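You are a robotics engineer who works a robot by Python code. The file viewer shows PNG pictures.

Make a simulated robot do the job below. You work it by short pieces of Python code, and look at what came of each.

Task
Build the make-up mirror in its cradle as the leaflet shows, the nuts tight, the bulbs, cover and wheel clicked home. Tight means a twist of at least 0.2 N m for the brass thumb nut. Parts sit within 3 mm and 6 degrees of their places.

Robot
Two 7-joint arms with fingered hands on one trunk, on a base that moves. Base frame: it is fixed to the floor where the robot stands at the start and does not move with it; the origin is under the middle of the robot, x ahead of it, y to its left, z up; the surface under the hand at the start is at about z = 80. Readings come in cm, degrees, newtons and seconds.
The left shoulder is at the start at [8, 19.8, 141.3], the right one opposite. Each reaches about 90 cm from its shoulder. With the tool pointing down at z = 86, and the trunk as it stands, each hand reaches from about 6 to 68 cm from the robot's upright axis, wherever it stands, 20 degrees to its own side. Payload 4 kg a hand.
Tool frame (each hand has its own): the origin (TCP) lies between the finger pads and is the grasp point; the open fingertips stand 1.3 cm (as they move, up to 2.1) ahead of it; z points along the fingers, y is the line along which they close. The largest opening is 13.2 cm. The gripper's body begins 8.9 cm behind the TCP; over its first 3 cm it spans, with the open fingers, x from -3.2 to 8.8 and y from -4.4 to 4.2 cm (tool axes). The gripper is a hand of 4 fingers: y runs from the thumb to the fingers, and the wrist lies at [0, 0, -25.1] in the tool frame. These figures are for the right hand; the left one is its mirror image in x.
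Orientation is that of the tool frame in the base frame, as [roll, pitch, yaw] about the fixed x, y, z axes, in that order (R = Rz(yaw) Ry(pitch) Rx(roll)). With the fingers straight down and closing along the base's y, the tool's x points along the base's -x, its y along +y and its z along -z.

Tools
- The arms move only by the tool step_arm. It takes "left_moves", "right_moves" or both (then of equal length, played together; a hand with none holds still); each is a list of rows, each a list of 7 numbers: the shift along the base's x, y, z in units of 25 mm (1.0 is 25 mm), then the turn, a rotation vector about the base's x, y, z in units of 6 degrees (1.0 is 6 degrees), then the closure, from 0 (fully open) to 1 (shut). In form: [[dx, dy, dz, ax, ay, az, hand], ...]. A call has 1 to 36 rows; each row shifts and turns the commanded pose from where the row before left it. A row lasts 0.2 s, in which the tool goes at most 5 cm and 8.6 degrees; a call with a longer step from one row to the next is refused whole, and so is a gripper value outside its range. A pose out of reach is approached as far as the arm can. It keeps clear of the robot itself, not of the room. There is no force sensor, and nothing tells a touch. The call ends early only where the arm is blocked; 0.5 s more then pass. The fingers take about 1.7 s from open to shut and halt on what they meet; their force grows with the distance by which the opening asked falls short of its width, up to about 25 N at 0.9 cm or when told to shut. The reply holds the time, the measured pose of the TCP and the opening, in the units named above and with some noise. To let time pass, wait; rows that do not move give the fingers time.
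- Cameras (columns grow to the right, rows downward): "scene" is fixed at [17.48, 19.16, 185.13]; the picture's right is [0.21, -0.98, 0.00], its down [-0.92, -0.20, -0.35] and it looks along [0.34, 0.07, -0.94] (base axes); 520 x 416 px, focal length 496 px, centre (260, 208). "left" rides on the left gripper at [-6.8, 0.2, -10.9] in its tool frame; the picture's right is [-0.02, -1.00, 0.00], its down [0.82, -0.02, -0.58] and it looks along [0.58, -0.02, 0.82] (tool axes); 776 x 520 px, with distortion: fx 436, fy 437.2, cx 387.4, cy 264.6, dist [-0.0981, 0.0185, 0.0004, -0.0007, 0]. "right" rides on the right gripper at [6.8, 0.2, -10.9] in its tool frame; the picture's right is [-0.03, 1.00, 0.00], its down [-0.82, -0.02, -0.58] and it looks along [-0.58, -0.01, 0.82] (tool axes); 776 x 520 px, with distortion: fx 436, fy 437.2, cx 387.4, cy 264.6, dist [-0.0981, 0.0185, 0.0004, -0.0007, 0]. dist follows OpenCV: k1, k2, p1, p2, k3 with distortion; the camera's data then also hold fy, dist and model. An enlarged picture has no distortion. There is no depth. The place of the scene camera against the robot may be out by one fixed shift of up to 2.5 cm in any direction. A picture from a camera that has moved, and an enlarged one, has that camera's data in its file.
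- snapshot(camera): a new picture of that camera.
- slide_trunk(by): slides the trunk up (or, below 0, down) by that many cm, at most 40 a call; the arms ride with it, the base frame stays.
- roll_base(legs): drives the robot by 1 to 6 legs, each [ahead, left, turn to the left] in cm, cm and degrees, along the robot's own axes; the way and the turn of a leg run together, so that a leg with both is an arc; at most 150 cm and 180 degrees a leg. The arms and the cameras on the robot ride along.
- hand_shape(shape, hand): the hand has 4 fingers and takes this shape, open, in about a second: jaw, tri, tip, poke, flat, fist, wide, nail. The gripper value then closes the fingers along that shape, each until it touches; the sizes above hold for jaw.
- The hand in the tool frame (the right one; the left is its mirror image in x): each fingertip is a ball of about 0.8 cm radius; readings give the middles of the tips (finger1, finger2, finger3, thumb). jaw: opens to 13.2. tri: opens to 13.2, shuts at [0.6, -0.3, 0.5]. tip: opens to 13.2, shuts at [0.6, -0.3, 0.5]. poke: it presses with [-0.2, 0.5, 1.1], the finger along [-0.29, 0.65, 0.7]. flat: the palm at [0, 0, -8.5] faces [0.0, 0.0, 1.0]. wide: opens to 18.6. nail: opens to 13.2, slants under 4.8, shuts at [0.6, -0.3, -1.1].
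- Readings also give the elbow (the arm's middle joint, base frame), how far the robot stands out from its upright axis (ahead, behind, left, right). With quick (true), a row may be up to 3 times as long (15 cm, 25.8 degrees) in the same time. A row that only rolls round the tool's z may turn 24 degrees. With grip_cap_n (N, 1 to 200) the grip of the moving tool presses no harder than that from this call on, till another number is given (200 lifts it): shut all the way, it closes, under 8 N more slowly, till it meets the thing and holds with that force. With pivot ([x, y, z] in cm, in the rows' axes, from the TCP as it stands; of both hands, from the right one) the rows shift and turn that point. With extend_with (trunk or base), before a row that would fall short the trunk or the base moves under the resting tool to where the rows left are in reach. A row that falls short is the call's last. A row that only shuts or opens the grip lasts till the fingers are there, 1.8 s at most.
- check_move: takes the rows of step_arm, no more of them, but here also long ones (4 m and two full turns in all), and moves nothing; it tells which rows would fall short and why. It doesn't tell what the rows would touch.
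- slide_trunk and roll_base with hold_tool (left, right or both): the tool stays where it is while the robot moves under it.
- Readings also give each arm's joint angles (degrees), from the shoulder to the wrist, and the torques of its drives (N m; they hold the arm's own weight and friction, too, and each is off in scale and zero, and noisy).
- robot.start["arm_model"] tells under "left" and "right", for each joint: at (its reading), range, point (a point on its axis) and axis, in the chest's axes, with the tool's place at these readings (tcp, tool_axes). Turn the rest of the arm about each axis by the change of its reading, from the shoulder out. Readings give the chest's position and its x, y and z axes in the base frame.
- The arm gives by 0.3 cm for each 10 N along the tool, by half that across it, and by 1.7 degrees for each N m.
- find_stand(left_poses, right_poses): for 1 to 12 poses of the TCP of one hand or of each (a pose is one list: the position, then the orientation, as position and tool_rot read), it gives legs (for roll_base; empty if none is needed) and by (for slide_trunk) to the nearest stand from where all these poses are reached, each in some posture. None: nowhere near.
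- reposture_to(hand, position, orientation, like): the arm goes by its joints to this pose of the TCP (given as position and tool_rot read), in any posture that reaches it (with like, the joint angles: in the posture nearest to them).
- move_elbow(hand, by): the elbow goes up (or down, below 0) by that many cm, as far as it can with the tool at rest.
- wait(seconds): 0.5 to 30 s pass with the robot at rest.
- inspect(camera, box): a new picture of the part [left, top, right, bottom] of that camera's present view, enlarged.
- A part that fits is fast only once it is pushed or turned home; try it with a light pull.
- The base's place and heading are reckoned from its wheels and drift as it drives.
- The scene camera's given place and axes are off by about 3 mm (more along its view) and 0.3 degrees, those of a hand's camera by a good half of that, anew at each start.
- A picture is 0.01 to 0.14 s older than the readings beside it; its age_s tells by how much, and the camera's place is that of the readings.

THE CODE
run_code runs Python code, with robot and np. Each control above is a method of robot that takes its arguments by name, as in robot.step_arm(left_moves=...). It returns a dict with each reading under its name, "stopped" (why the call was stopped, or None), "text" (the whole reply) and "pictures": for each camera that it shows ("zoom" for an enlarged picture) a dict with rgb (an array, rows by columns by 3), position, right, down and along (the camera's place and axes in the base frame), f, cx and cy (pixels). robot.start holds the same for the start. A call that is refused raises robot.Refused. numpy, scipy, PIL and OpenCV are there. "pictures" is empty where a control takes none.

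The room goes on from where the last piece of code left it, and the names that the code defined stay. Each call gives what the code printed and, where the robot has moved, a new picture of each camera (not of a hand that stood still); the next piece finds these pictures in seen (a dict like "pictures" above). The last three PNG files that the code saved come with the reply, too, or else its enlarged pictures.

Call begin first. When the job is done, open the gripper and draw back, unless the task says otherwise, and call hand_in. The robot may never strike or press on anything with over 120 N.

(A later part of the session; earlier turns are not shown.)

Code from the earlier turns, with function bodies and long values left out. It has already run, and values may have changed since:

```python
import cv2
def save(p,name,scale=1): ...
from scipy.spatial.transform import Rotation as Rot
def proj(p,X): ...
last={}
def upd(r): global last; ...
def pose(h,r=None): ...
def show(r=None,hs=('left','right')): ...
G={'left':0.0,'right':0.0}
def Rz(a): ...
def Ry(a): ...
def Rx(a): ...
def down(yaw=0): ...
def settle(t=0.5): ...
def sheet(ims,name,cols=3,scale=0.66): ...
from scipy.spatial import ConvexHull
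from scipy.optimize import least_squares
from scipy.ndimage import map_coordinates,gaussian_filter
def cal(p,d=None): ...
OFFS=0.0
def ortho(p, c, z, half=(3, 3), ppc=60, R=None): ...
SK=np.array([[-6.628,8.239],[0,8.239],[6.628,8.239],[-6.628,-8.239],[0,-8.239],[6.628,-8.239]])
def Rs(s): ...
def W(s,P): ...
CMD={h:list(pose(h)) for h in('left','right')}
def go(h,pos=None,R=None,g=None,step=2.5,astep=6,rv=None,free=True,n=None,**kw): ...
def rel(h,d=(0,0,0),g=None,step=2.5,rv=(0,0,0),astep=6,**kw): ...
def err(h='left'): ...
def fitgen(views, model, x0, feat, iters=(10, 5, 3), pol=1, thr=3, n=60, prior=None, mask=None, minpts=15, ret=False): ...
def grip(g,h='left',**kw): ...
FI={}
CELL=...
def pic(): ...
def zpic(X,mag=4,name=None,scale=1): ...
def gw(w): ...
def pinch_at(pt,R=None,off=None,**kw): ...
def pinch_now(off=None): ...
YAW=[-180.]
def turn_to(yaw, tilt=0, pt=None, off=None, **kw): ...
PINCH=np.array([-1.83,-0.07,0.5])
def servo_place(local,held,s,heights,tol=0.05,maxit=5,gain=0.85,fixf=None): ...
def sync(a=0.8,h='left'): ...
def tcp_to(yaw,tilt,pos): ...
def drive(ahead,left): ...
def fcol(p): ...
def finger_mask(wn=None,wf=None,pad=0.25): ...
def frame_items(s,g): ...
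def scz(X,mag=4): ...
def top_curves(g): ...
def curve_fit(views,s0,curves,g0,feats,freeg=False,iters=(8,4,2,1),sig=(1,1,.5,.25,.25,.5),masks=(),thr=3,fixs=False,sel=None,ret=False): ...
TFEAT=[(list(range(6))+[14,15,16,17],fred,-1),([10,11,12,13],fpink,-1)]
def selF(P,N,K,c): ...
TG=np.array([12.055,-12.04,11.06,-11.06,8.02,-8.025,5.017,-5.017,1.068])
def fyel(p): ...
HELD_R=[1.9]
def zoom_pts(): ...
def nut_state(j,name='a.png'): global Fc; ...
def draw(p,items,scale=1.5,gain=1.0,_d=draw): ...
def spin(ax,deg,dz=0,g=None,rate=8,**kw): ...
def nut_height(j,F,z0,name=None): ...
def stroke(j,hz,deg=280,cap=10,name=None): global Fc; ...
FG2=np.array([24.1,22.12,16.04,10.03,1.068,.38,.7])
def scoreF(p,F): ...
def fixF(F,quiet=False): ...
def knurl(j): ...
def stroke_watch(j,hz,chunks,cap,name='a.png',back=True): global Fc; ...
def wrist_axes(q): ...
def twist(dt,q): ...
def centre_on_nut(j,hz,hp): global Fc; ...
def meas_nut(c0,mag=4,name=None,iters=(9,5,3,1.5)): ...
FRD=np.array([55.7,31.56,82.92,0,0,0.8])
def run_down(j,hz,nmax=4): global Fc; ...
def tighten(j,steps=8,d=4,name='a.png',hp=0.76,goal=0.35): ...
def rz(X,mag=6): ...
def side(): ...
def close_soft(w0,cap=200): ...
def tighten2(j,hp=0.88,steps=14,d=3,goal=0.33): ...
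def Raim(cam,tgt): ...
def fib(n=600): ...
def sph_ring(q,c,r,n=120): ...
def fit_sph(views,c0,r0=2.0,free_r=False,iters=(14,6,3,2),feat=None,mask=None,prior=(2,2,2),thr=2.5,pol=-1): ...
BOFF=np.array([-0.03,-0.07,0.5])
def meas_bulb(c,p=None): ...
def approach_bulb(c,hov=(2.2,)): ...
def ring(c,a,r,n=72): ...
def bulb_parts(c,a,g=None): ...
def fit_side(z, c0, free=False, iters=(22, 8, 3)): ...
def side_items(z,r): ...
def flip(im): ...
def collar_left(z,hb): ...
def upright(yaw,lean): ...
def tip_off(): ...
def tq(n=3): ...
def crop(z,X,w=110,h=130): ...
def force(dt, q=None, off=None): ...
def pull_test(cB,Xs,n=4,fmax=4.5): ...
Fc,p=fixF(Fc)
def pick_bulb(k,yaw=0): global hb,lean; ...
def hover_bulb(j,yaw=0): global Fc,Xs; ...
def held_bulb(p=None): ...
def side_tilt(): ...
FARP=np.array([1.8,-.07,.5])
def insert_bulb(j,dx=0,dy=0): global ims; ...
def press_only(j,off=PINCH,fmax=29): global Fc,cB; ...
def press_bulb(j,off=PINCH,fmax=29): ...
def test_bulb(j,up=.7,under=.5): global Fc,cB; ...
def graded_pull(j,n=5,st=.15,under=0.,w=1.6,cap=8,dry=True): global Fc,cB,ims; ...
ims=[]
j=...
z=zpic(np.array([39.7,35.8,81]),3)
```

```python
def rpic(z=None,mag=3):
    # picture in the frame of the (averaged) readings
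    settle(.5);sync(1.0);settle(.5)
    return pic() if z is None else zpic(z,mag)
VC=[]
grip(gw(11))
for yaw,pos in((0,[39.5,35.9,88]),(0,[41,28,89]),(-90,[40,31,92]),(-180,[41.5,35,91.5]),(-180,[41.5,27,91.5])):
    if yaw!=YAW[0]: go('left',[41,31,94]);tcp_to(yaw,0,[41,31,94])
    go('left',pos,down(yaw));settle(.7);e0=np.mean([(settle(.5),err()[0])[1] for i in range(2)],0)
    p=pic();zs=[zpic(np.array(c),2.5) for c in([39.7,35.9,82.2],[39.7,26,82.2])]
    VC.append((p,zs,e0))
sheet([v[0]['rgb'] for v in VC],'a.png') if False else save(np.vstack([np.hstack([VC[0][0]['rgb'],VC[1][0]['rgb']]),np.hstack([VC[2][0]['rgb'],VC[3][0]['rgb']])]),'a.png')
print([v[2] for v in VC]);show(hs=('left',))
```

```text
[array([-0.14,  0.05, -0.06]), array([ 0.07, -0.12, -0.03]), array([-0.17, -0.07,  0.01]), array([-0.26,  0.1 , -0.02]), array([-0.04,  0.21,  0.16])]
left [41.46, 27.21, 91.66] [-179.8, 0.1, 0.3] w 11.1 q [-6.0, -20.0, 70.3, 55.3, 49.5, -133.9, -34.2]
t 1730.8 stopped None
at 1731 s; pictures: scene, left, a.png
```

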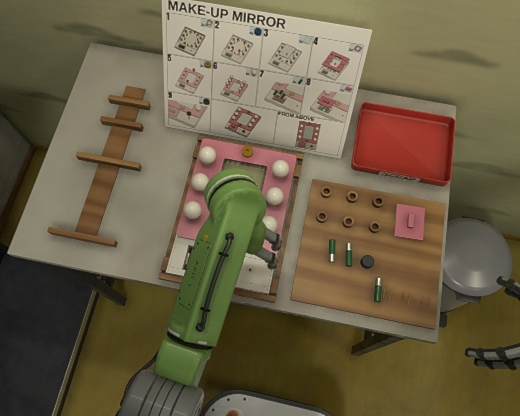

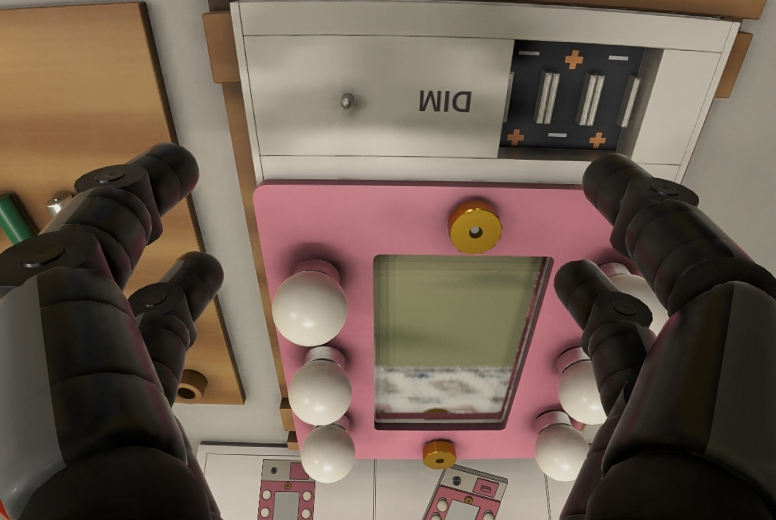

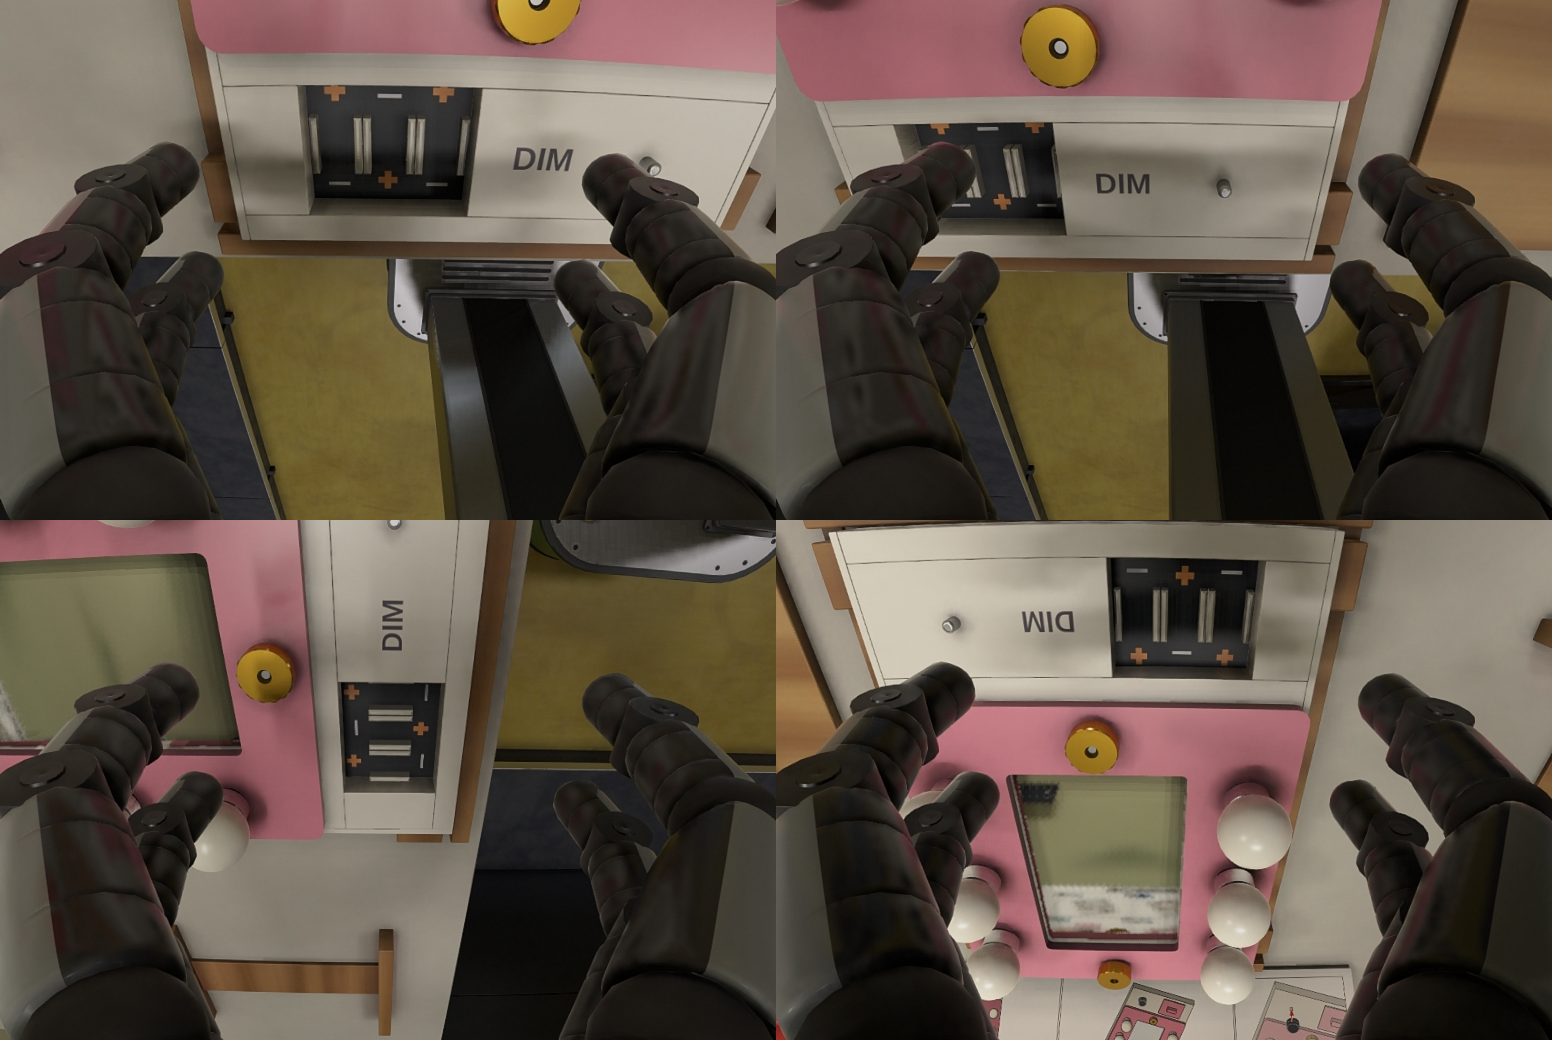

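```python
from scipy.ndimage import gaussian_filter1d
def ridges(img,pts,nr,w,sig,thr=1.0):
    s=np.arange(-w-3*sig,w+3*sig+.01,0.25);Q=pts[:,None,:]+nr[:,None,:]*s[None,:,None];H,Wd=img.shape[:2]
    ok=(Q[...,0].min(1)>2)&(Q[...,0].max(1)<Wd-3)&(Q[...,1].min(1)>2)&(Q[...,1].max(1)<H-3)
    t=np.c_[-nr[:,1],nr[:,0]]
    I=np.mean([map_coordinates(img,[Q[...,1]+k*t[:,1:2]-OFFS,Q[...,0]+k*t[:,:1]-OFFS],order=1,mode='nearest') for k in(-2,-1,0,1,2)],0)
    I=gaussian_filter1d(I,sig*2,axis=1);d=int(round(sig*8));g=np.minimum(np.roll(I,d,1),np.roll(I,-d,1))-I;g2=(np.roll(I,d,1)+np.roll(I,-d,1))/2-I
    g[:,np.abs(s)>w]=-99;k=g.argmax(1);i=np.arange(len(k));ok&=(g[i,k]>thr)&(np.abs(s[k])<w-.3)
    kk=np.clip(k,1,len(s)-2);a,b,c=g2[i,kk-1],g2[i,kk],g2[i,kk+1];ds=np.clip(.5*(a-c)/np.minimum(a-2*b+c,-1e-9),-1,1)*.25
    return (pts+nr*(s[k]+ds)[:,None])[ok],ok
CG=np.array([-13.33,-18.7,10.6,-10.6,-0.7])   # far seam, near seam, left seam, right seam, console height (frame axes)
def con_curves(g):
    P=[];N=[];K=[]
    def line(a,b,n,k,m,z):
        for t in np.linspace(0,1,m): P.append([*(np.array(a)+(np.array(b)-np.array(a))*t),z]);N.append([*n,0]);K.append(k)
    for k in(0,1):
        line((g[k],8.2),(g[k],10.3),(1,0),k,16,g[4]);line((g[k],.5),(g[k],-10.3),(1,0),k,60,g[4])
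    line((-13.6,g[2]),(-20,g[2]),(0,1),2,45,g[4]);line((-13.6,g[3]),(-20,g[3]),(0,1),3,45,g[4])
    return np.array(P),np.array(N,float),np.array(K)
def con_obs(q,img,F,g,w,masks):
    P,N,K=con_curves(g);X=W(F,P);idx=np.where((X-q['position'])@q['along']>0.55*np.linalg.norm(X-q['position'],axis=1))[0]
    if len(idx)<3: return None
    uv=proj(q,X[idx]);t=proj(q,W(F,P[idx]+.01*np.cross(N[idx],[0,0,1.])))-uv;t/=np.linalg.norm(t,axis=1)[:,None];nr=np.c_[t[:,1],-t[:,0]]
    H,Wd=img.shape;m=(uv[:,0]>0)&(uv[:,0]<Wd)&(uv[:,1]>0)&(uv[:,1]<H);idx,uv,nr=idx[m],uv[m],nr[m]
    for mk in masks:
        if len(idx): m=mk(uv,nr,q);idx,uv,nr=idx[m],uv[m],nr[m]
    if len(idx)<3: return None
    E,okk=ridges(img,uv,nr,w*max(1,q['f']/600),max(1,q['f']/800))
    return (idx[okk],nr[okk],E) if okk.sum()>2 else None
def flog(q): return np.log(q['rgb'].astype(float).mean(2)+12)*60
def rob(e,f): return np.sign(e)*np.sqrt(np.log1p((e/f)**2))*.6
def fit_con(views,F0,g=None,iters=(12,5,2),sig=(.5,.5,.2,.2,.2,.4),masks=()):
    g=CG if g is None else g;F=np.array(F0,float);ims_=[flog(q) for q in views];P=con_curves(g)[0]
    for w in iters:
        obs=[(q,con_obs(q,im,F,g,w,masks)) for q,im in zip(views,ims_)];obs=[o for o in obs if o[1] is not None]
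        raw=lambda x:[np.sum((proj(q,W(x,P[i]))-E)*nr,1) for q,(i,nr,E) in obs]
        F=least_squares(lambda x:np.concatenate([rob(e,max(.4,w/6)*max(1,o[0]['f']/1000)) for e,o in zip(raw(x),obs)]+[(x-F0)/np.array(sig)]),F,x_scale=.1,max_nfev=20).x
    e=np.concatenate(raw(F));K=con_curves(g)[2];ks=np.concatenate([K[o[1][0]] for o in obs])
    return F,round(float(np.median(np.abs(e))),2),np.bincount(ks,minlength=4),obs
# frame pose in the two views from the near side, then the seams
SVFT=last['left_fingertips']
FV={}
for k in(2,3,4):
    p,zs,e0=VC[k];G0=FRD.copy();G0[:3]-=e0;G0[0]-=.1
    F1,g,e,n,ks=curve_fit([p],G0,top_curves,TG,TFEAT,masks=[finger_mask()],sel=selF,iters=(10,5,2.5,1.2),sig=(.5,.5,.3,.2,.2,.4));FV[k]=F1
    F2,e2,n2,obs=fit_con([p]+zs,F1,masks=[finger_mask()]);print(k,F1,F1[:3]+e0,e,n,ks,'| con',F2,e2,n2)
for k in(0,1):
    p,zs,e0=VC[k];G0=FRD.copy();G0[:3]-=e0
    F2,e2,n2,obs=fit_con([p]+zs,G0,masks=[finger_mask()]);FV[k]=F2;print(k,F2,F2[:3]+e0,e2,n2)
def con_items(F,g=None):
    P,N,K=con_curves(CG if g is None else g);return [('poly',W(F,P[K==k]),0) for k in range(4)]
save(draw(VC[3][0],con_items(FV[3])+frame_items(FV[3],FG2),1.5),'a.png')
```

```text
2 [55.91 31.65 82.91  0.06 -0.02  0.6 ] [55.74 31.58 82.92] 0.08 120 [0, 12, 15, 16, 17] | con [55.89 31.6  83.13  0.16 -0.07  0.68] 0.15 [115 116  79   0]
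3 [56.   31.45 82.9   0.16 -0.13  0.52] [55.74 31.55 82.88] 0.15 253 [1, 2, 4, 10, 12, 14, 15, 16, 17] | con [55.97 31.55 83.08  0.25 -0.4   0.6 ] 0.22 [117 168  90  89]
4 [55.82 31.34 82.88 -0.28 -0.12  0.44] [55.78 31.55 83.04] 0.15 263 [1, 2, 4, 10, 13, 14, 15, 16, 17] | con [55.8  31.45 83.05 -0.37 -0.36  0.51] 0.21 [163 171  88  89]
0 [55.97 31.69 83.02  0.16  0.32  0.62] [55.83 31.74 82.96] 0.16 [161 103  71  68]
1 [55.67 31.84 82.91 -0.15  0.38  0.68] [55.74 31.72 82.88] 0.15 [170 137  30  90]
at 1731 s; pictures: a.png
```

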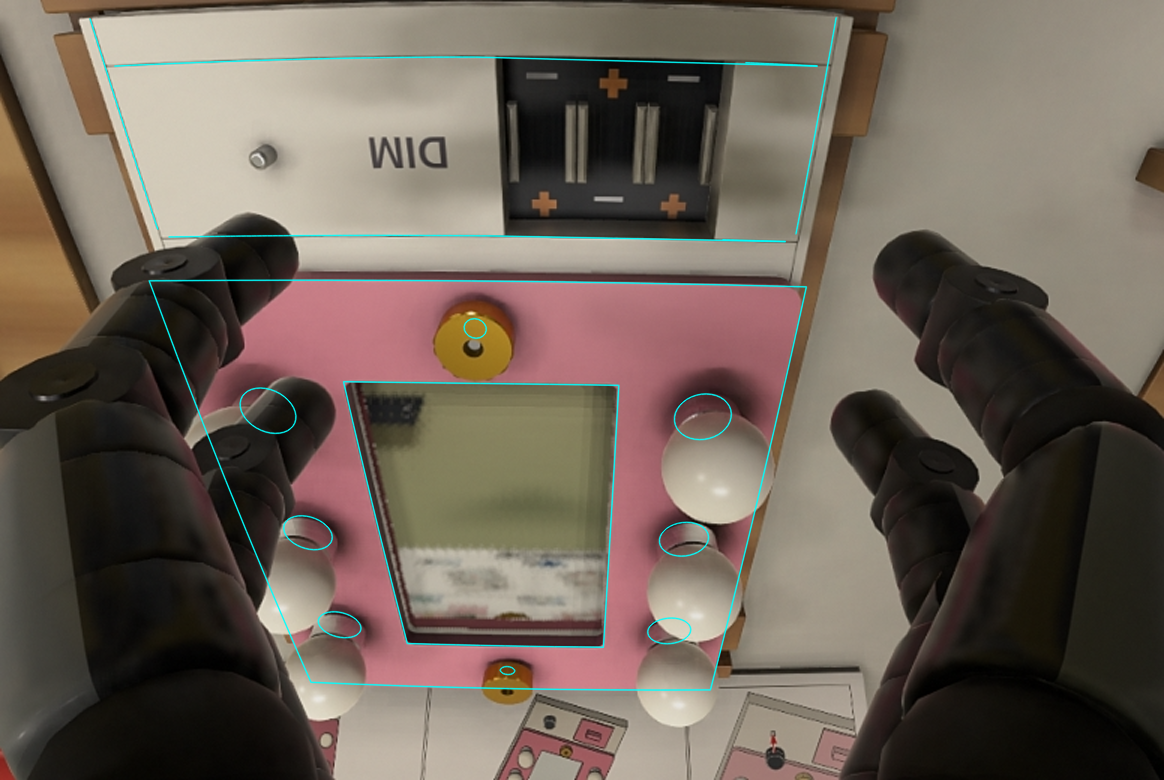

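```python
OB={}
for k in range(5):
    p,zs,e0=VC[k];F2,e2,n2,obs=fit_con([p]+zs,FV[k],masks=[finger_mask()],iters=(6,2));OB[k]=(F2,obs)
def resg(x):
    g=x[:5];P=con_curves(g)[0];out=[]
    for k in range(5):
        F=x[5+6*k:11+6*k]
        for q,(i,nr,E) in OB[k][1]: out.append(rob(np.sum((proj(q,W(F,P[i]))-E)*nr,1),.4*max(1,q['f']/1000))*.5)
        if k>=2: out.append((F-FV[k])/np.array([.03,.03,.03,.1,.1,.1]))
        else: out.append((F[:3]+VC[k][2]-[55.75,31.56,82.92])/.12);out.append(F[3:5]/.2)
    return np.concatenate(out)
x=least_squares(resg,np.r_[CG,np.concatenate([OB[k][0] for k in range(5)])],x_scale=.1).x
CG=x[:5].copy();print(CG);FB=[x[5+6*k:11+6*k] for k in range(5)]
for k in range(5): print(FB[k],FB[k][:3]+VC[k][2])
def inF(q,F):
    q=dict(cal(q));R=Rs(F);q['position']=(q['position']-F[:3])@R
    for k in('right','down','along'): q[k]=np.array(q[k])@R
    return q
VF=[[inF(z,FB[k]) for z in VC[k][1]] for k in range(5)]
def og(q,c,z,half,ppc,lines=None):
    im=np.clip(ortho(q,c,z,half,ppc).astype(float)*1.5,0,255).astype(np.uint8).copy()
    for a in np.arange(np.ceil(c[0]-half[0]),c[0]+half[0]):
        v=int(round((c[0]+half[0]-a)*ppc));cv2.line(im,(0,v),(12,v),(0,255,255),1);cv2.putText(im,'%d'%a,(14,v+4),0,.4,(0,255,255),1)
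    for b in np.arange(np.ceil(c[1]-half[1]),c[1]+half[1]):
        u=int(round((c[1]+half[1]-b)*ppc));cv2.line(im,(u,0),(u,12),(0,255,255),1);cv2.putText(im,'%d'%b,(u-4,24),0,.4,(0,255,255),1)
    return im
save(np.vstack([np.hstack([og(VF[k][0],(-16,4.4),z,(3.3,4),60) for k in(0,2,3)]) for z in(CG[4],-2.2)]),'a.png')
```

```text
[-13.31 -18.72  10.74 -10.53  -0.68]
[55.94 31.6  83.    0.    0.03  0.65] [55.8  31.65 82.94]
[55.64 31.73 82.91 -0.05  0.04  0.65] [55.71 31.61 82.88]
[55.89 31.63 82.92  0.04 -0.01  0.68] [55.72 31.56 82.93]
[56.   31.45 82.9   0.12 -0.14  0.59] [55.74 31.55 82.88]
[55.83 31.35 82.88 -0.19 -0.13  0.52] [55.79 31.56 83.04]
at 1731 s; pictures: a.png
```

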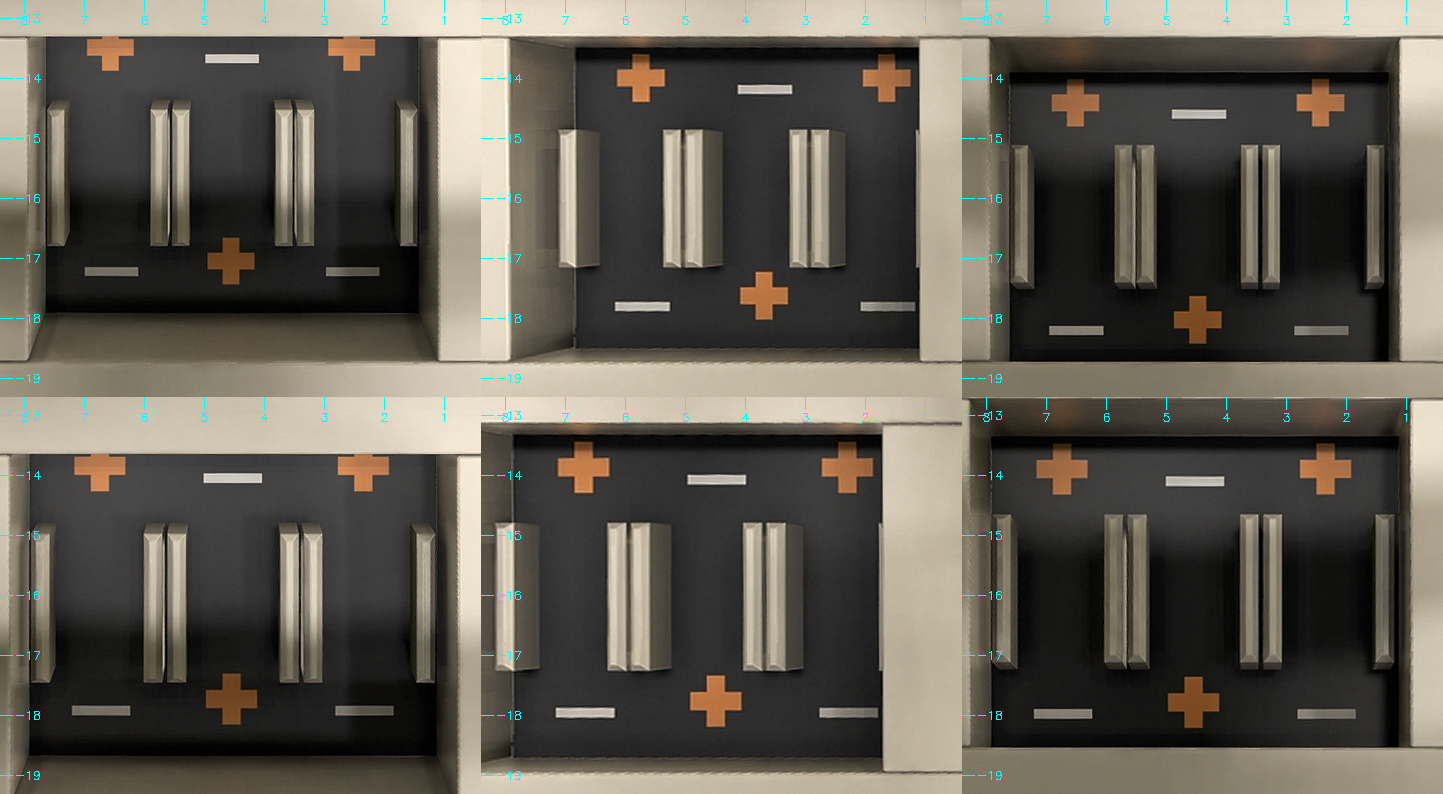

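```python
BAYX=-16.015;CHY=[6.74,4.54,2.34];FLZ=-2.28
FRD=np.array([55.75,31.58,82.92,0,0,.63])
go('left',[41.5,24,94]);tcp_to(-90,0,[43,14,94]);tcp_to(0,0,[46.5,5.5,90]);grip(gw(9));settle(.8);e1=err()[0];pA=pic()
go('left',[42,3,89]);settle(.8);e2=err()[0];pB=pic();show(hs=('left',))
def cyl_pts(x,r=.7,L=5.):
    # x: centre, yaw (deg), pitch (deg)
    a=Rz(x[3])@Ry(x[4] if len(x)>4 else 0)@[1.,0,0]
    return np.vstack([ring(np.array(x[:3])+a*s*L/2,a,r,48)[0] for s in(-1,1)])
CE=[]
for a,b in CELL:
    c=(a+b)/2+[.2,.1,0];c[2]=81.6;d=b-a;CE.append(np.r_[c,(np.degrees(np.arctan2(d[1],d[0]))+90)%180-90])
def hull_item(p,P): return ('poly',P[ConvexHull(proj(cal(p),P)).vertices],1)
for k in range(3):
    for p in(pA,pB):
        try:
            o=fitgen([p],lambda x:[cyl_pts(x)],CE[k],fcol,iters=(12,6,3),pol=0,prior=(1,1,.1,5),mask=finger_mask(),ret=True);print(k,o)
        except Exception as ex: print(k,ex)
    CE[k]=o[0]
save(draw(pB,[hull_item(pB,cyl_pts(x)) for x in CE],1.5),'a.png')
```

```text
left [41.9, 3.02, 89.27] [179.8, 0.1, -180.0] w 8.87 q [-35.4, 5.9, 75.8, 4.0, 32.1, -103.3, 157.8]
t 1741.7 stopped None
0 (array([47.92,  9.17, 81.54,  7.89]), 0.53, 44)
0 (array([48.03,  9.19, 81.59,  6.88]), 0.27, 18)
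1 (array([47.93,  5.56, 81.56,  8.67]), 0.26, 51)
1 (array([47.96,  5.6 , 81.56,  9.06]), 0.25, 26)
2 (array([41.19, -1.64, 81.58,  5.18]), 0.4, 34)
2 (array([41.85, -1.46, 81.56,  2.07]), 0.47, 43)
at 1742 s; pictures: scene, left, a.png
```

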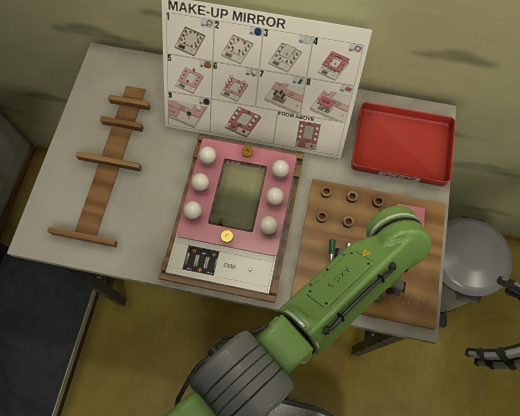

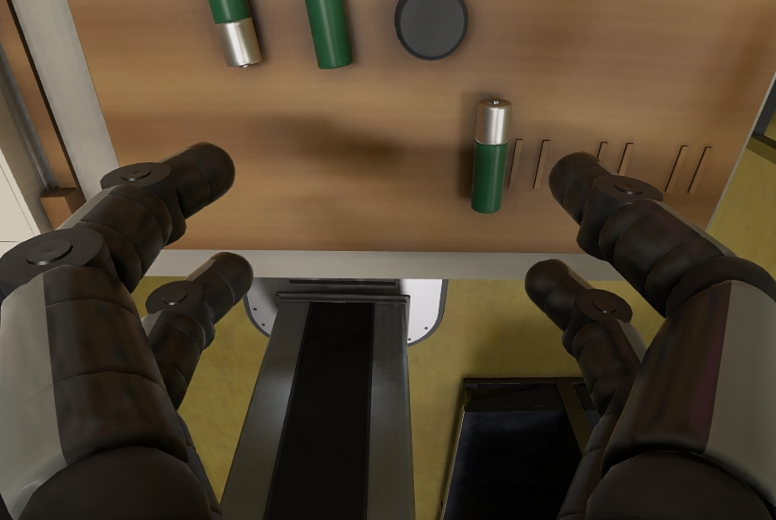

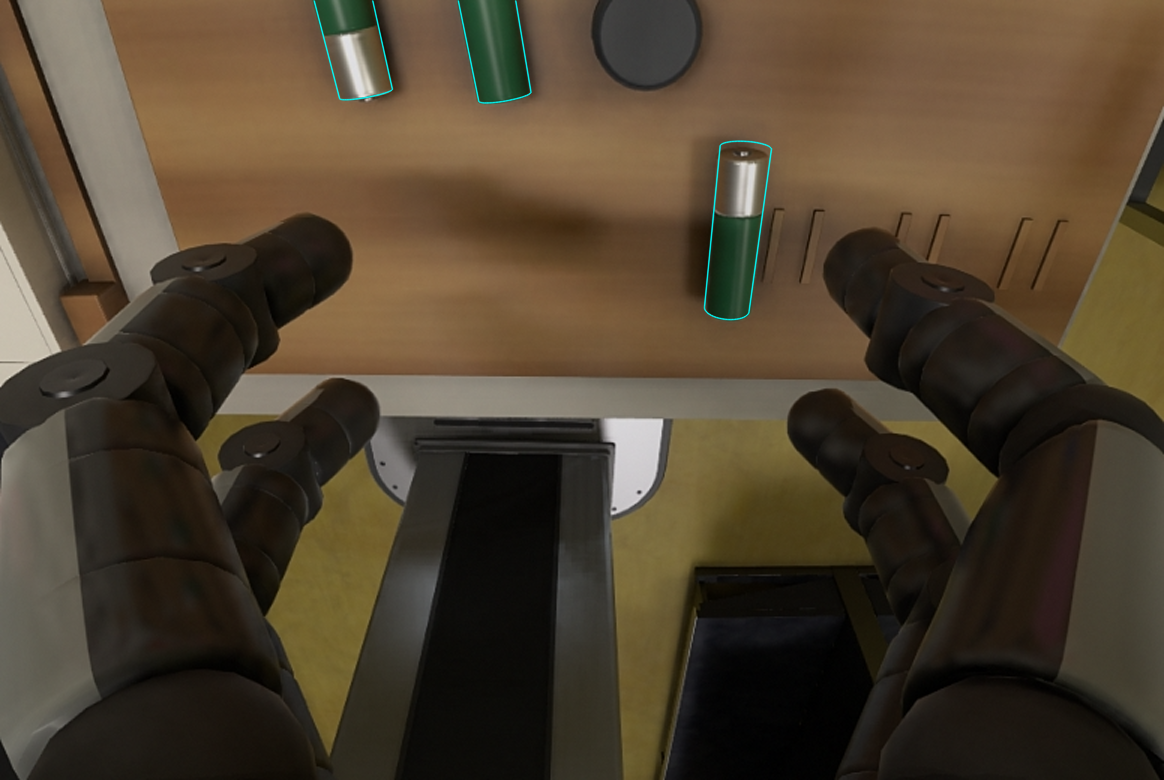

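```python
x=CE[0].copy();x[:3]+=e2
grip(gw(2.5));turn_to(x[3],0,x[:3]+[0,0,5],off=BOFF);settle(.7);sync()
z1=zpic(x[:3],3);e1=err()[0];show(hs=('left',))
pinch_at(x[:3]+[0,0,2.5],off=BOFF,step=1);settle(.7);z2=zpic(x[:3],3);e2=err()[0]
for z,e in((z1,e1),(z2,e2)):
    o=fitgen([z],lambda x:[cyl_pts(x[:4],x[4],x[5])],np.r_[x[:2],81.6-e[2],x[3],.7,4.9],fcol,iters=(8,4,2),pol=0,prior=(1,1,.02,5,.3,.5),mask=finger_mask(pad=.1),ret=True,n=120,thr=2);print(o,e)
save(draw(z2,[hull_item(z2,cyl_pts(o[0][:4],*o[0][4:]))],1.4),'a.png')
```

```text
left [47.74, 9.31, 87.28] [179.9, 0.0, -173.2] w 2.48 q [-25.7, 13.2, 66.2, 3.5, 30.5, -99.5, 153.3]
t 1745.3 stopped None
(array([47.89,  9.21, 81.62,  8.78,  0.69,  4.87]), 0.64, 112) [-0.03  0.01 -0.02]
(array([47.94,  9.33, 81.62,  8.5 ,  0.7 ,  4.83]), 0.42, 114) [-0.02 -0.14 -0.02]
at 1747 s; pictures: scene, left, a.png
```

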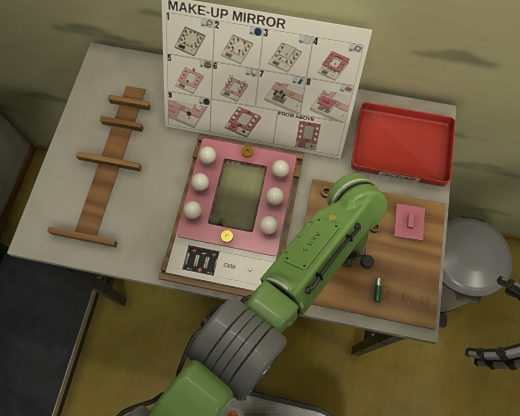

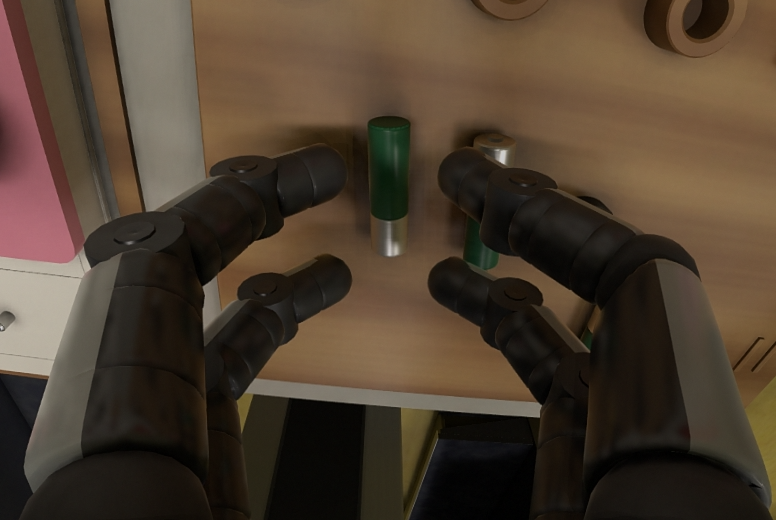

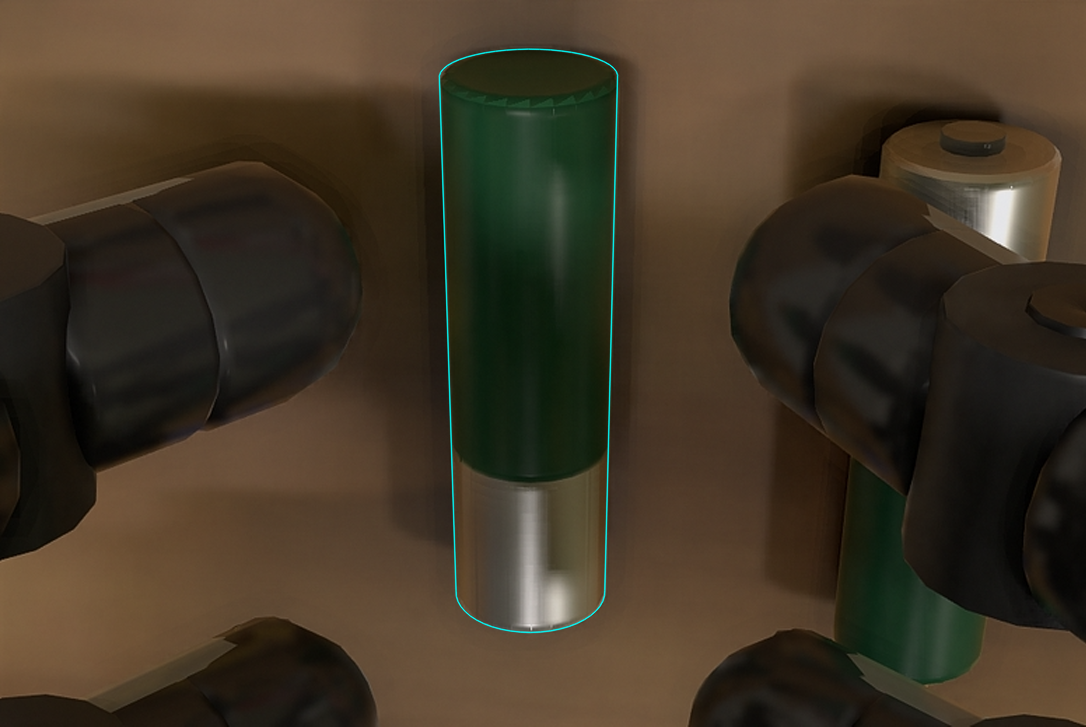

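```python
CR,CL=.7,4.84
def meas_cell(x,zs=.06,iters=(8,4,2)):
    z=zpic(x[:3],3)
    o,e,n=fitgen([z],lambda x:[cyl_pts(x,CR,CL)],x,fcol,iters=iters,pol=0,prior=(1,1,zs,5),mask=finger_mask(pad=.1),ret=True,n=120,thr=2)
    return o,e,n,z
def approach_cell(x,w=2.1,hgt=.3,hov=(1.5,),dy=0):
    x=np.array(x,float);grip(gw(w))
    for hv in hov:
        turn_to(x[3],0,x[:3]+[0,0,hv],off=BOFF,step=1);settle();x[2]=81.6-np.mean([(settle(.5),err()[0][2])[1] for i in range(2)])
        x,e,n,z=meas_cell(x);print(' hover',x,e,n)
    for it in range(4):
        tg=x[:3]+[0,0,hgt]+Rz(x[3])@[0,dy,0];d=tg-pinch_now(BOFF)
        turn_to(x[3],0,pinch_now(BOFF)+d*(1 if it==0 else .8),off=BOFF,step=.4);settle()
        x,e,n,z=meas_cell(x);d=x[:3]+[0,0,hgt]+Rz(x[3])@[0,dy,0]-pinch_now(BOFF);print(' at',x,e,n,'resid',d,'board-frame z',round(x[2]+err()[0][2],2))
        if np.abs(d).max()<.09: break
    return x,z
x,z=approach_cell(o[0][:4]);save(draw(z,[hull_item(z,cyl_pts(x,CR,CL))],1.),'a.png')
zz=rz(x[:3],6);save(flip(zz),'b.png')
```

```text
hover [47.95  9.34 81.54  8.95] 0.59 115
 at [48.    9.25 81.63  8.52] 0.64 116 resid [ 0.05 -0.09  0.09] board-frame z 81.57
 at [48.03  9.29 81.68  7.96] 0.58 117 resid [0.04 0.03 0.07] board-frame z 81.57
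at 1753 s; pictures: scene, left, a.png, b.png
```

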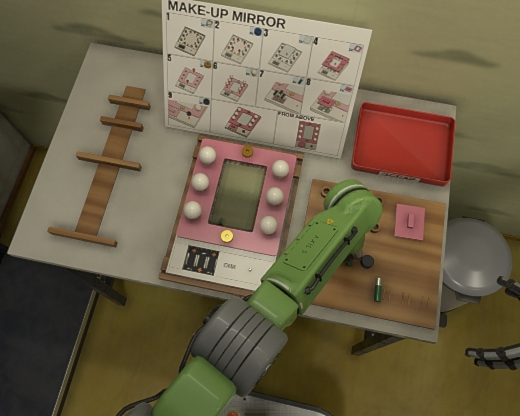

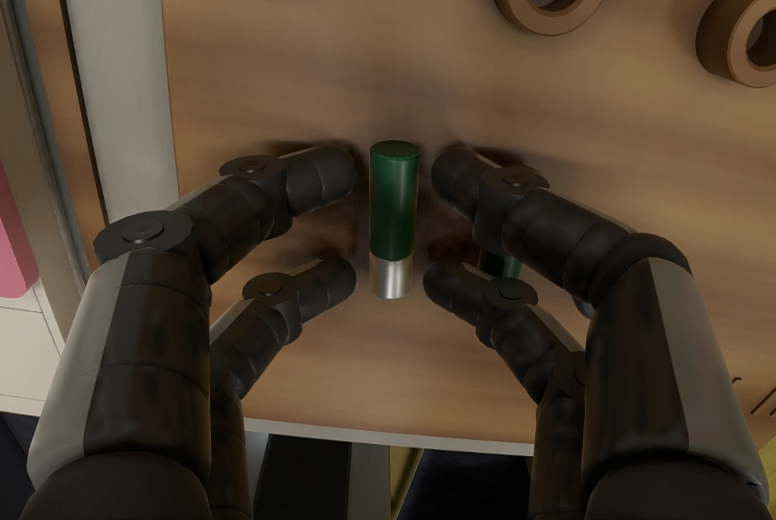

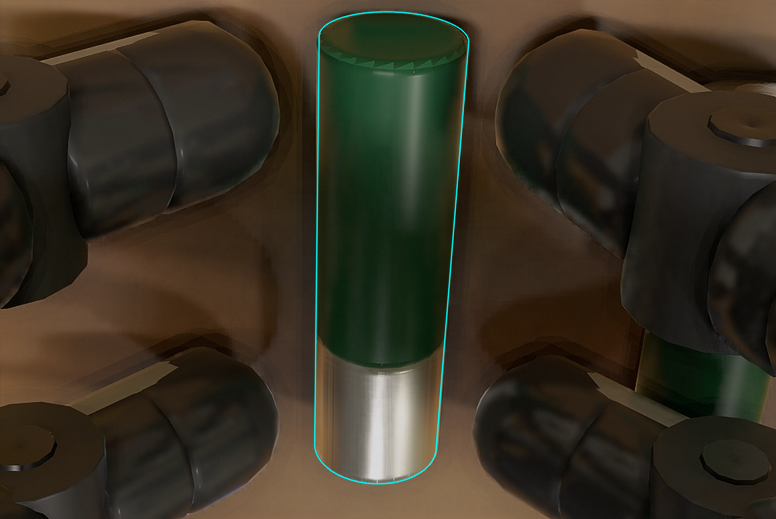

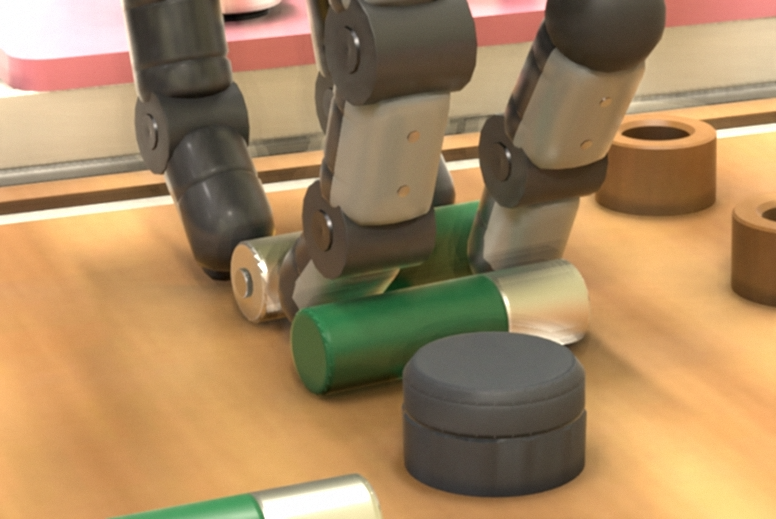

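```python
def held_cell(x0=None):
    # cell pose in the tool frame: centre, yaw, pitch
    P,R=CMD['left'];x0=np.array([-.03,-.07,.75,0,0]) if x0 is None else x0
    z=zpic(P+R@x0[:3],3);model=lambda x:[cyl_pts(x,CR,CL)@R.T+P]
    o,e,n=fitgen([z],model,x0,fcol,iters=(8,4,2),pol=0,prior=(.3,.3,.1,2,1.5),mask=finger_mask(pad=.06),ret=True,n=140,thr=2)
    return o,e,n,draw(z,[hull_item(z,model(o)[0])],1.)
def lift_cell():
    grip(gw(1.5),grip_cap_n=8);settle(.5);grip(gw(.6));settle(1.2);print(last['left_grip_width'],last['left_fingertips'])
    rel('left',[0,0,2.4],step=.6,free=False);rel('left',[0,0,3],step=1.2);settle(.6)
    o,e,n,im=held_cell();print('held',o,e,n,last['left_grip_width'])
    return o,im
hc,im=lift_cell();save(im,'a.png');save(flip(rz(pinch_now(BOFF),6)),'b.png')
```

```text
0.92 [[-1.74, 1.26, 0.42], [1.74, 1.23, 0.43], [1.81, -1.23, 0.47], [-1.88, -1.22, 0.52]]
held [-0.07  0.01  0.73 -0.39 -1.19] 0.17 73 0.83
at 1759 s; pictures: scene, left, a.png, b.png
```

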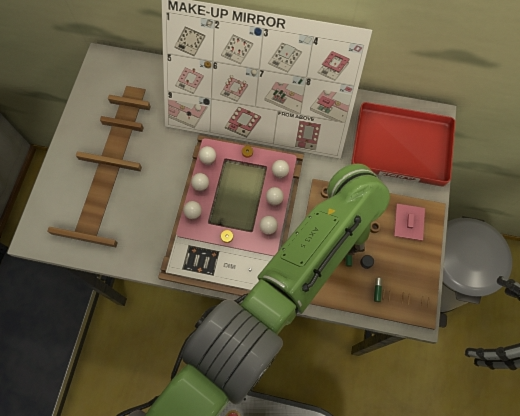

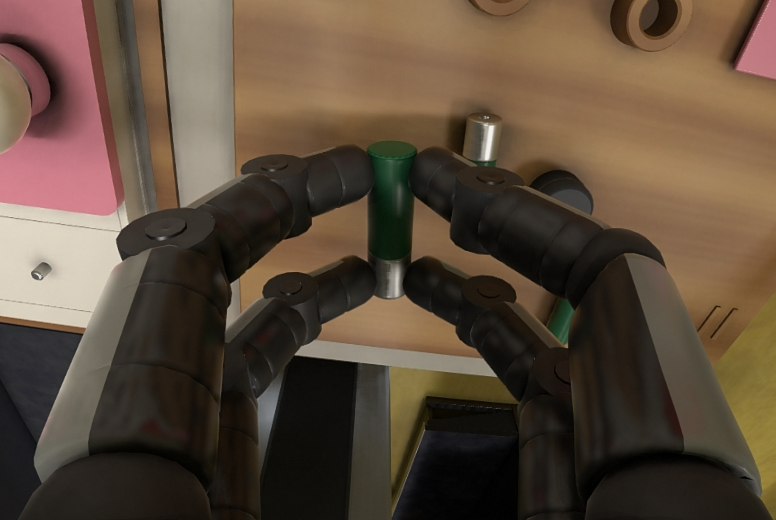

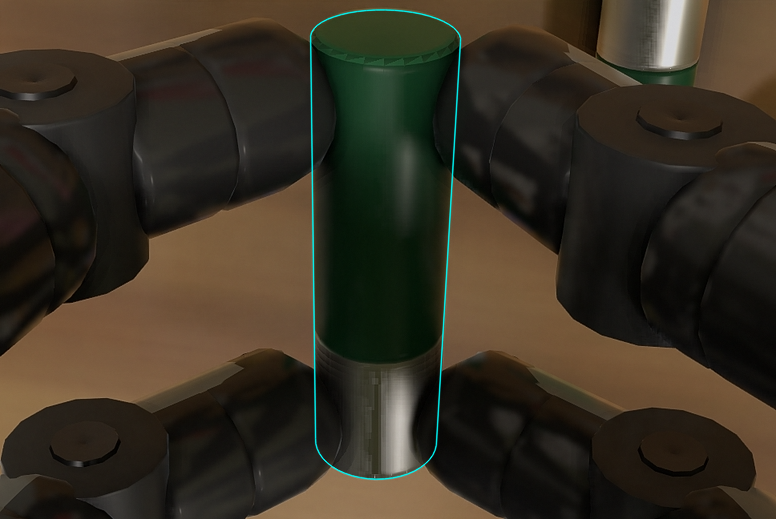

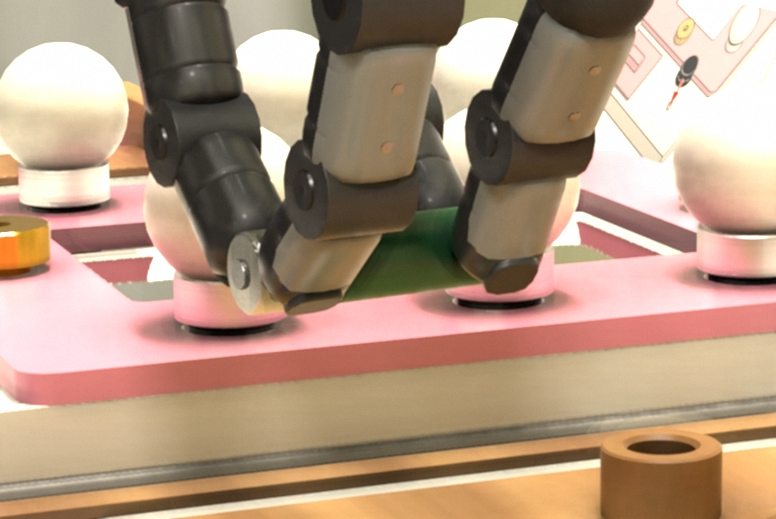

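```python
def fixC(F,quiet=False,masks=()):
    p=pic();e0,ea=err();G0=FRD.copy();G0[:3]-=e0;G0[3:]-=ea*.5;ms=[finger_mask(pad=.2)]+list(masks)
    F1,e,n,ob=fit_con([p],G0,iters=(8,4,2),sig=(.3,.3,.12,.2,.2,.25),masks=ms)
    vs=[p]+[zpic(c,2.5) for c in zoom_pts()[:2]]
    F2,e,n,ob=fit_con(vs,np.r_[F1[:2],(F1[2]+G0[2])/2,G0[3:5],F1[5]],iters=(3,1.5),sig=(.5,.5,.15,.2,.2,.3),masks=ms)
    if not quiet or e>.35 or np.abs(W(F2,[-16,4,0])-W(G0,[-16,4,0])).max()>.3: print('console',W(F2,[-16,4,0]),F2[3:],'guess',W(G0,[-16,4,0]),e,n)
    return F2,p
def bay_items(F):
    return [('poly',W(F,[[-13.31,1.1,CG[4]],[-13.31,7.94,CG[4]],[-18.72,7.94,CG[4]],[-18.72,1.1,CG[4]]]),1)]+[('poly',W(F,[[-13.4,y,FLZ],[-18.7,y,FLZ]]),0) for y in CHY]+con_items(F)
def cell_to_bay(ch,nub,roll=0,heights=(1.6,.5)):
    global Fc,hc
    p0=pinch_now(BOFF);pinch_at([p0[0],p0[1],91],off=BOFF)
    Ft=FRD.copy();Ft[:3]-=err()[0];loc=[BAYX-.05*nub,CHY[ch]]
    turn_to(FRD[5]+hc[3],0,[42,15,91],off=hc[:3])
    R=Rx(roll)@down(FRD[5]+hc[3])
    pinch_at(W(Ft,[*loc,6]),R,off=hc[:3]);pinch_at(W(Ft,[*loc,3]),off=hc[:3],step=1);settle(.7);show(hs=('left',))
    Fc,p=fixC(Ft);hc,e,n,im=held_cell(hc);print('held',hc,e,n)
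    Fc,off=servo_place(loc,lambda:hc[:3],Fc,heights,tol=.06,maxit=5,fixf=fixC)
    a=CMD['left'][1]@Rz(hc[3])@Ry(hc[4])@[-1.,0,0];print('cell yaw against the bay',np.degrees(np.arctan2(a[1],a[0]))-Fc[5],'pitch',np.degrees(a[2]))
    z=zpic(W(Fc,[loc[0]+.5,loc[1],-.5]),2.2);return draw(z,bay_items(Fc),1.4,1.3)
if 'Rx' not in globals(): Rx=lambda a:Rot.from_euler('x',a,degrees=True).as_matrix()
save(cell_to_bay(1,-1),'a.png')
```

```text
left [39.62, 36.21, 86.77] [-179.9, 0.0, -179.8] w 0.4 q [7.2, -31.3, 90.0, 30.8, 34.9, -108.5, 118.0]
t 1766.9 stopped None
console [39.87 35.26 82.8 ] [0.03 0.02 0.69] guess [39.81 35.22 82.73] 0.06 [141  20  36  40]
nothing found
Traceback (most recent call last):
  File "code146", line 22, in <module>
    save(cell_to_bay(1,-1),'a.png')
         ~~~~~~~~~~~^^^^^^
  File "code146", line 17, in cell_to_bay
    Fc,p=fixC(Ft);hc,e,n,im=held_cell(hc);print('held',hc,e,n)
                            ~~~~~~~~~^^^^
  File "code145", line 5, in held_cell
    o,e,n=fitgen([z],model,x0,fcol,iters=(8,4,2),pol=0,prior=(.3,.3,.1,2,1.5),mask=finger_mask(pad=.06),ret=True,n=140,thr=2)
    ^^^^^
TypeError: cannot unpack non-iterable NoneType object
at 1767 s; pictures: scene, left, 3319_zoom.png, 3320_zoom.png, 3321_zoom.png
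```

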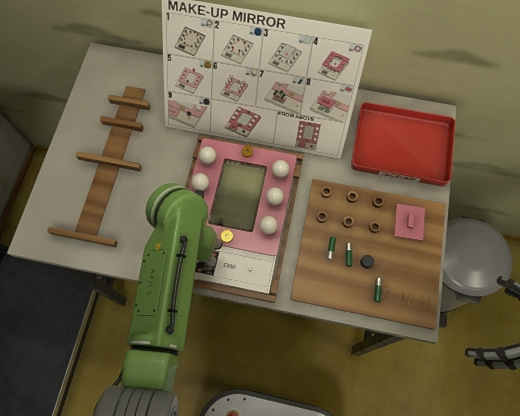

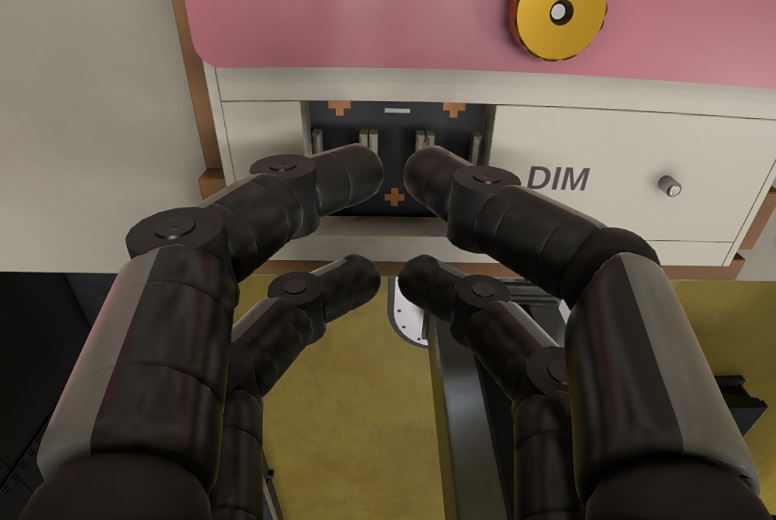

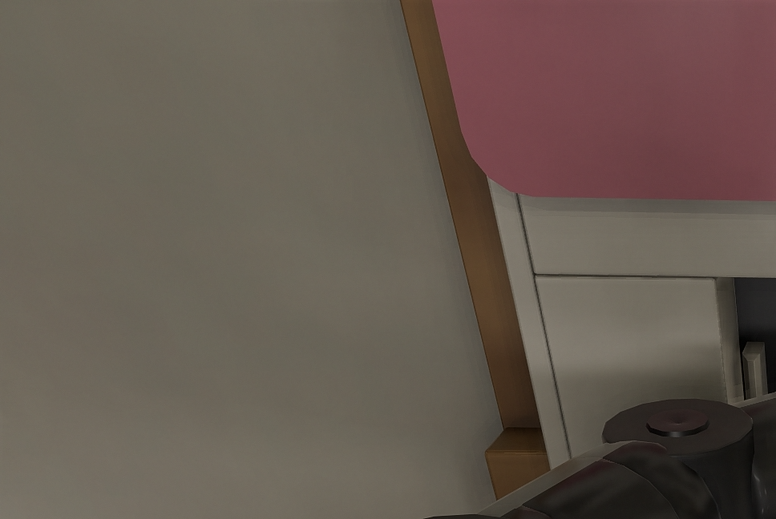

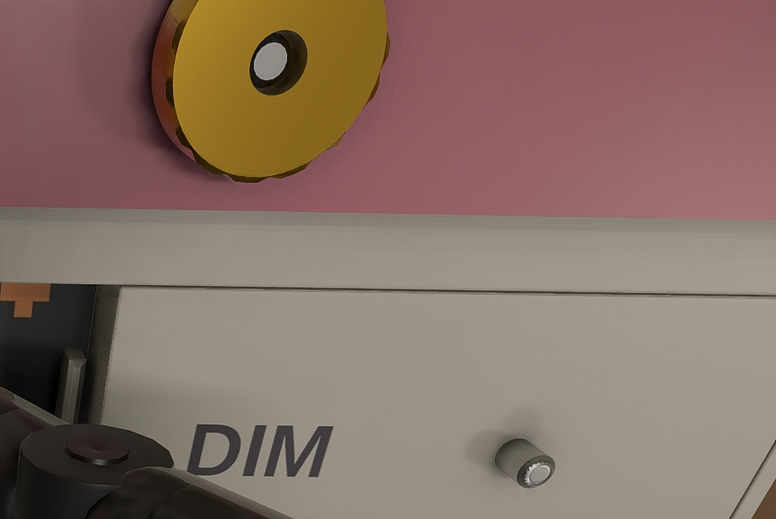

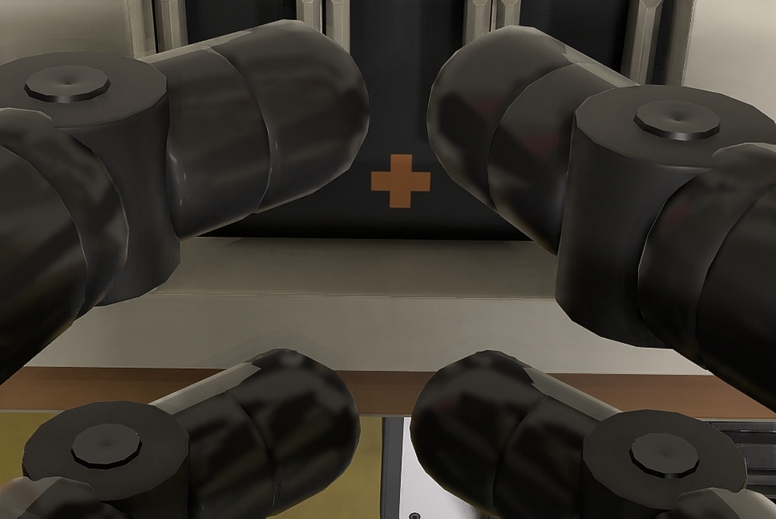

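```python
print([k for k in FI])
z=scz(np.array([46,5,81.6]),4);save(z,'c.png',1.2)
pinch_at([40,33,91],off=BOFF);tcp_to(-100,0,[42,10,92])
upd(robot.hand_shape(shape='nail',hand='left'));G['left']=0.
ims=[]
for w in(4.5,3,2.2,1.4,.6,0):
    grip(gw(w));settle(.7);print(w,last['left_grip_width'],last['left_fingertips'])
    z=rz(pose('left')[0]+[0,0,1],6);ims.append(flip(z))
save(np.vstack([np.hstack(ims[:3]),np.hstack(ims[3:])]),'a.png',.7)
```

```text
[('jaw', 0.2), ('jaw', 0.72), ('jaw', 0.87), ('jaw', 1.0), ('tri', 0.2), ('tri', 0.72), ('tri', 0.87), ('tri', 1.0)]
4.5 4.37 [[-1.75, 2.92, -1.11], [1.83, 2.97, -1.13], [1.74, -3.05, -1.06], [-1.78, -3.1, -0.95]]
3 2.86 [[-1.82, 2.28, -1.1], [1.66, 2.25, -1.14], [1.77, -2.27, -1.14], [-1.8, -2.28, -1.09]]
2.2 2.19 [[-1.78, 1.83, -1.09], [1.79, 1.9, -1.13], [1.84, -1.85, -1.09], [-1.83, -1.88, -1.12]]
1.4 1.45 [[-1.75, 1.48, -1.06], [1.74, 1.54, -1.05], [1.85, -1.46, -1.09], [-1.77, -1.52, -1.11]]
0.6 0.6 [[-1.8, 1.16, -1.09], [1.75, 1.17, -1.04], [1.83, -1.13, -1.13], [-1.81, -1.07, -1.11]]
0 0.02 [[-1.72, 0.63, -1.18], [1.85, 0.62, -1.27], [1.78, -0.6, -1.09], [-1.79, -0.57, -1.18]]
at 1785 s; pictures: scene, left, c.png, a.png
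```

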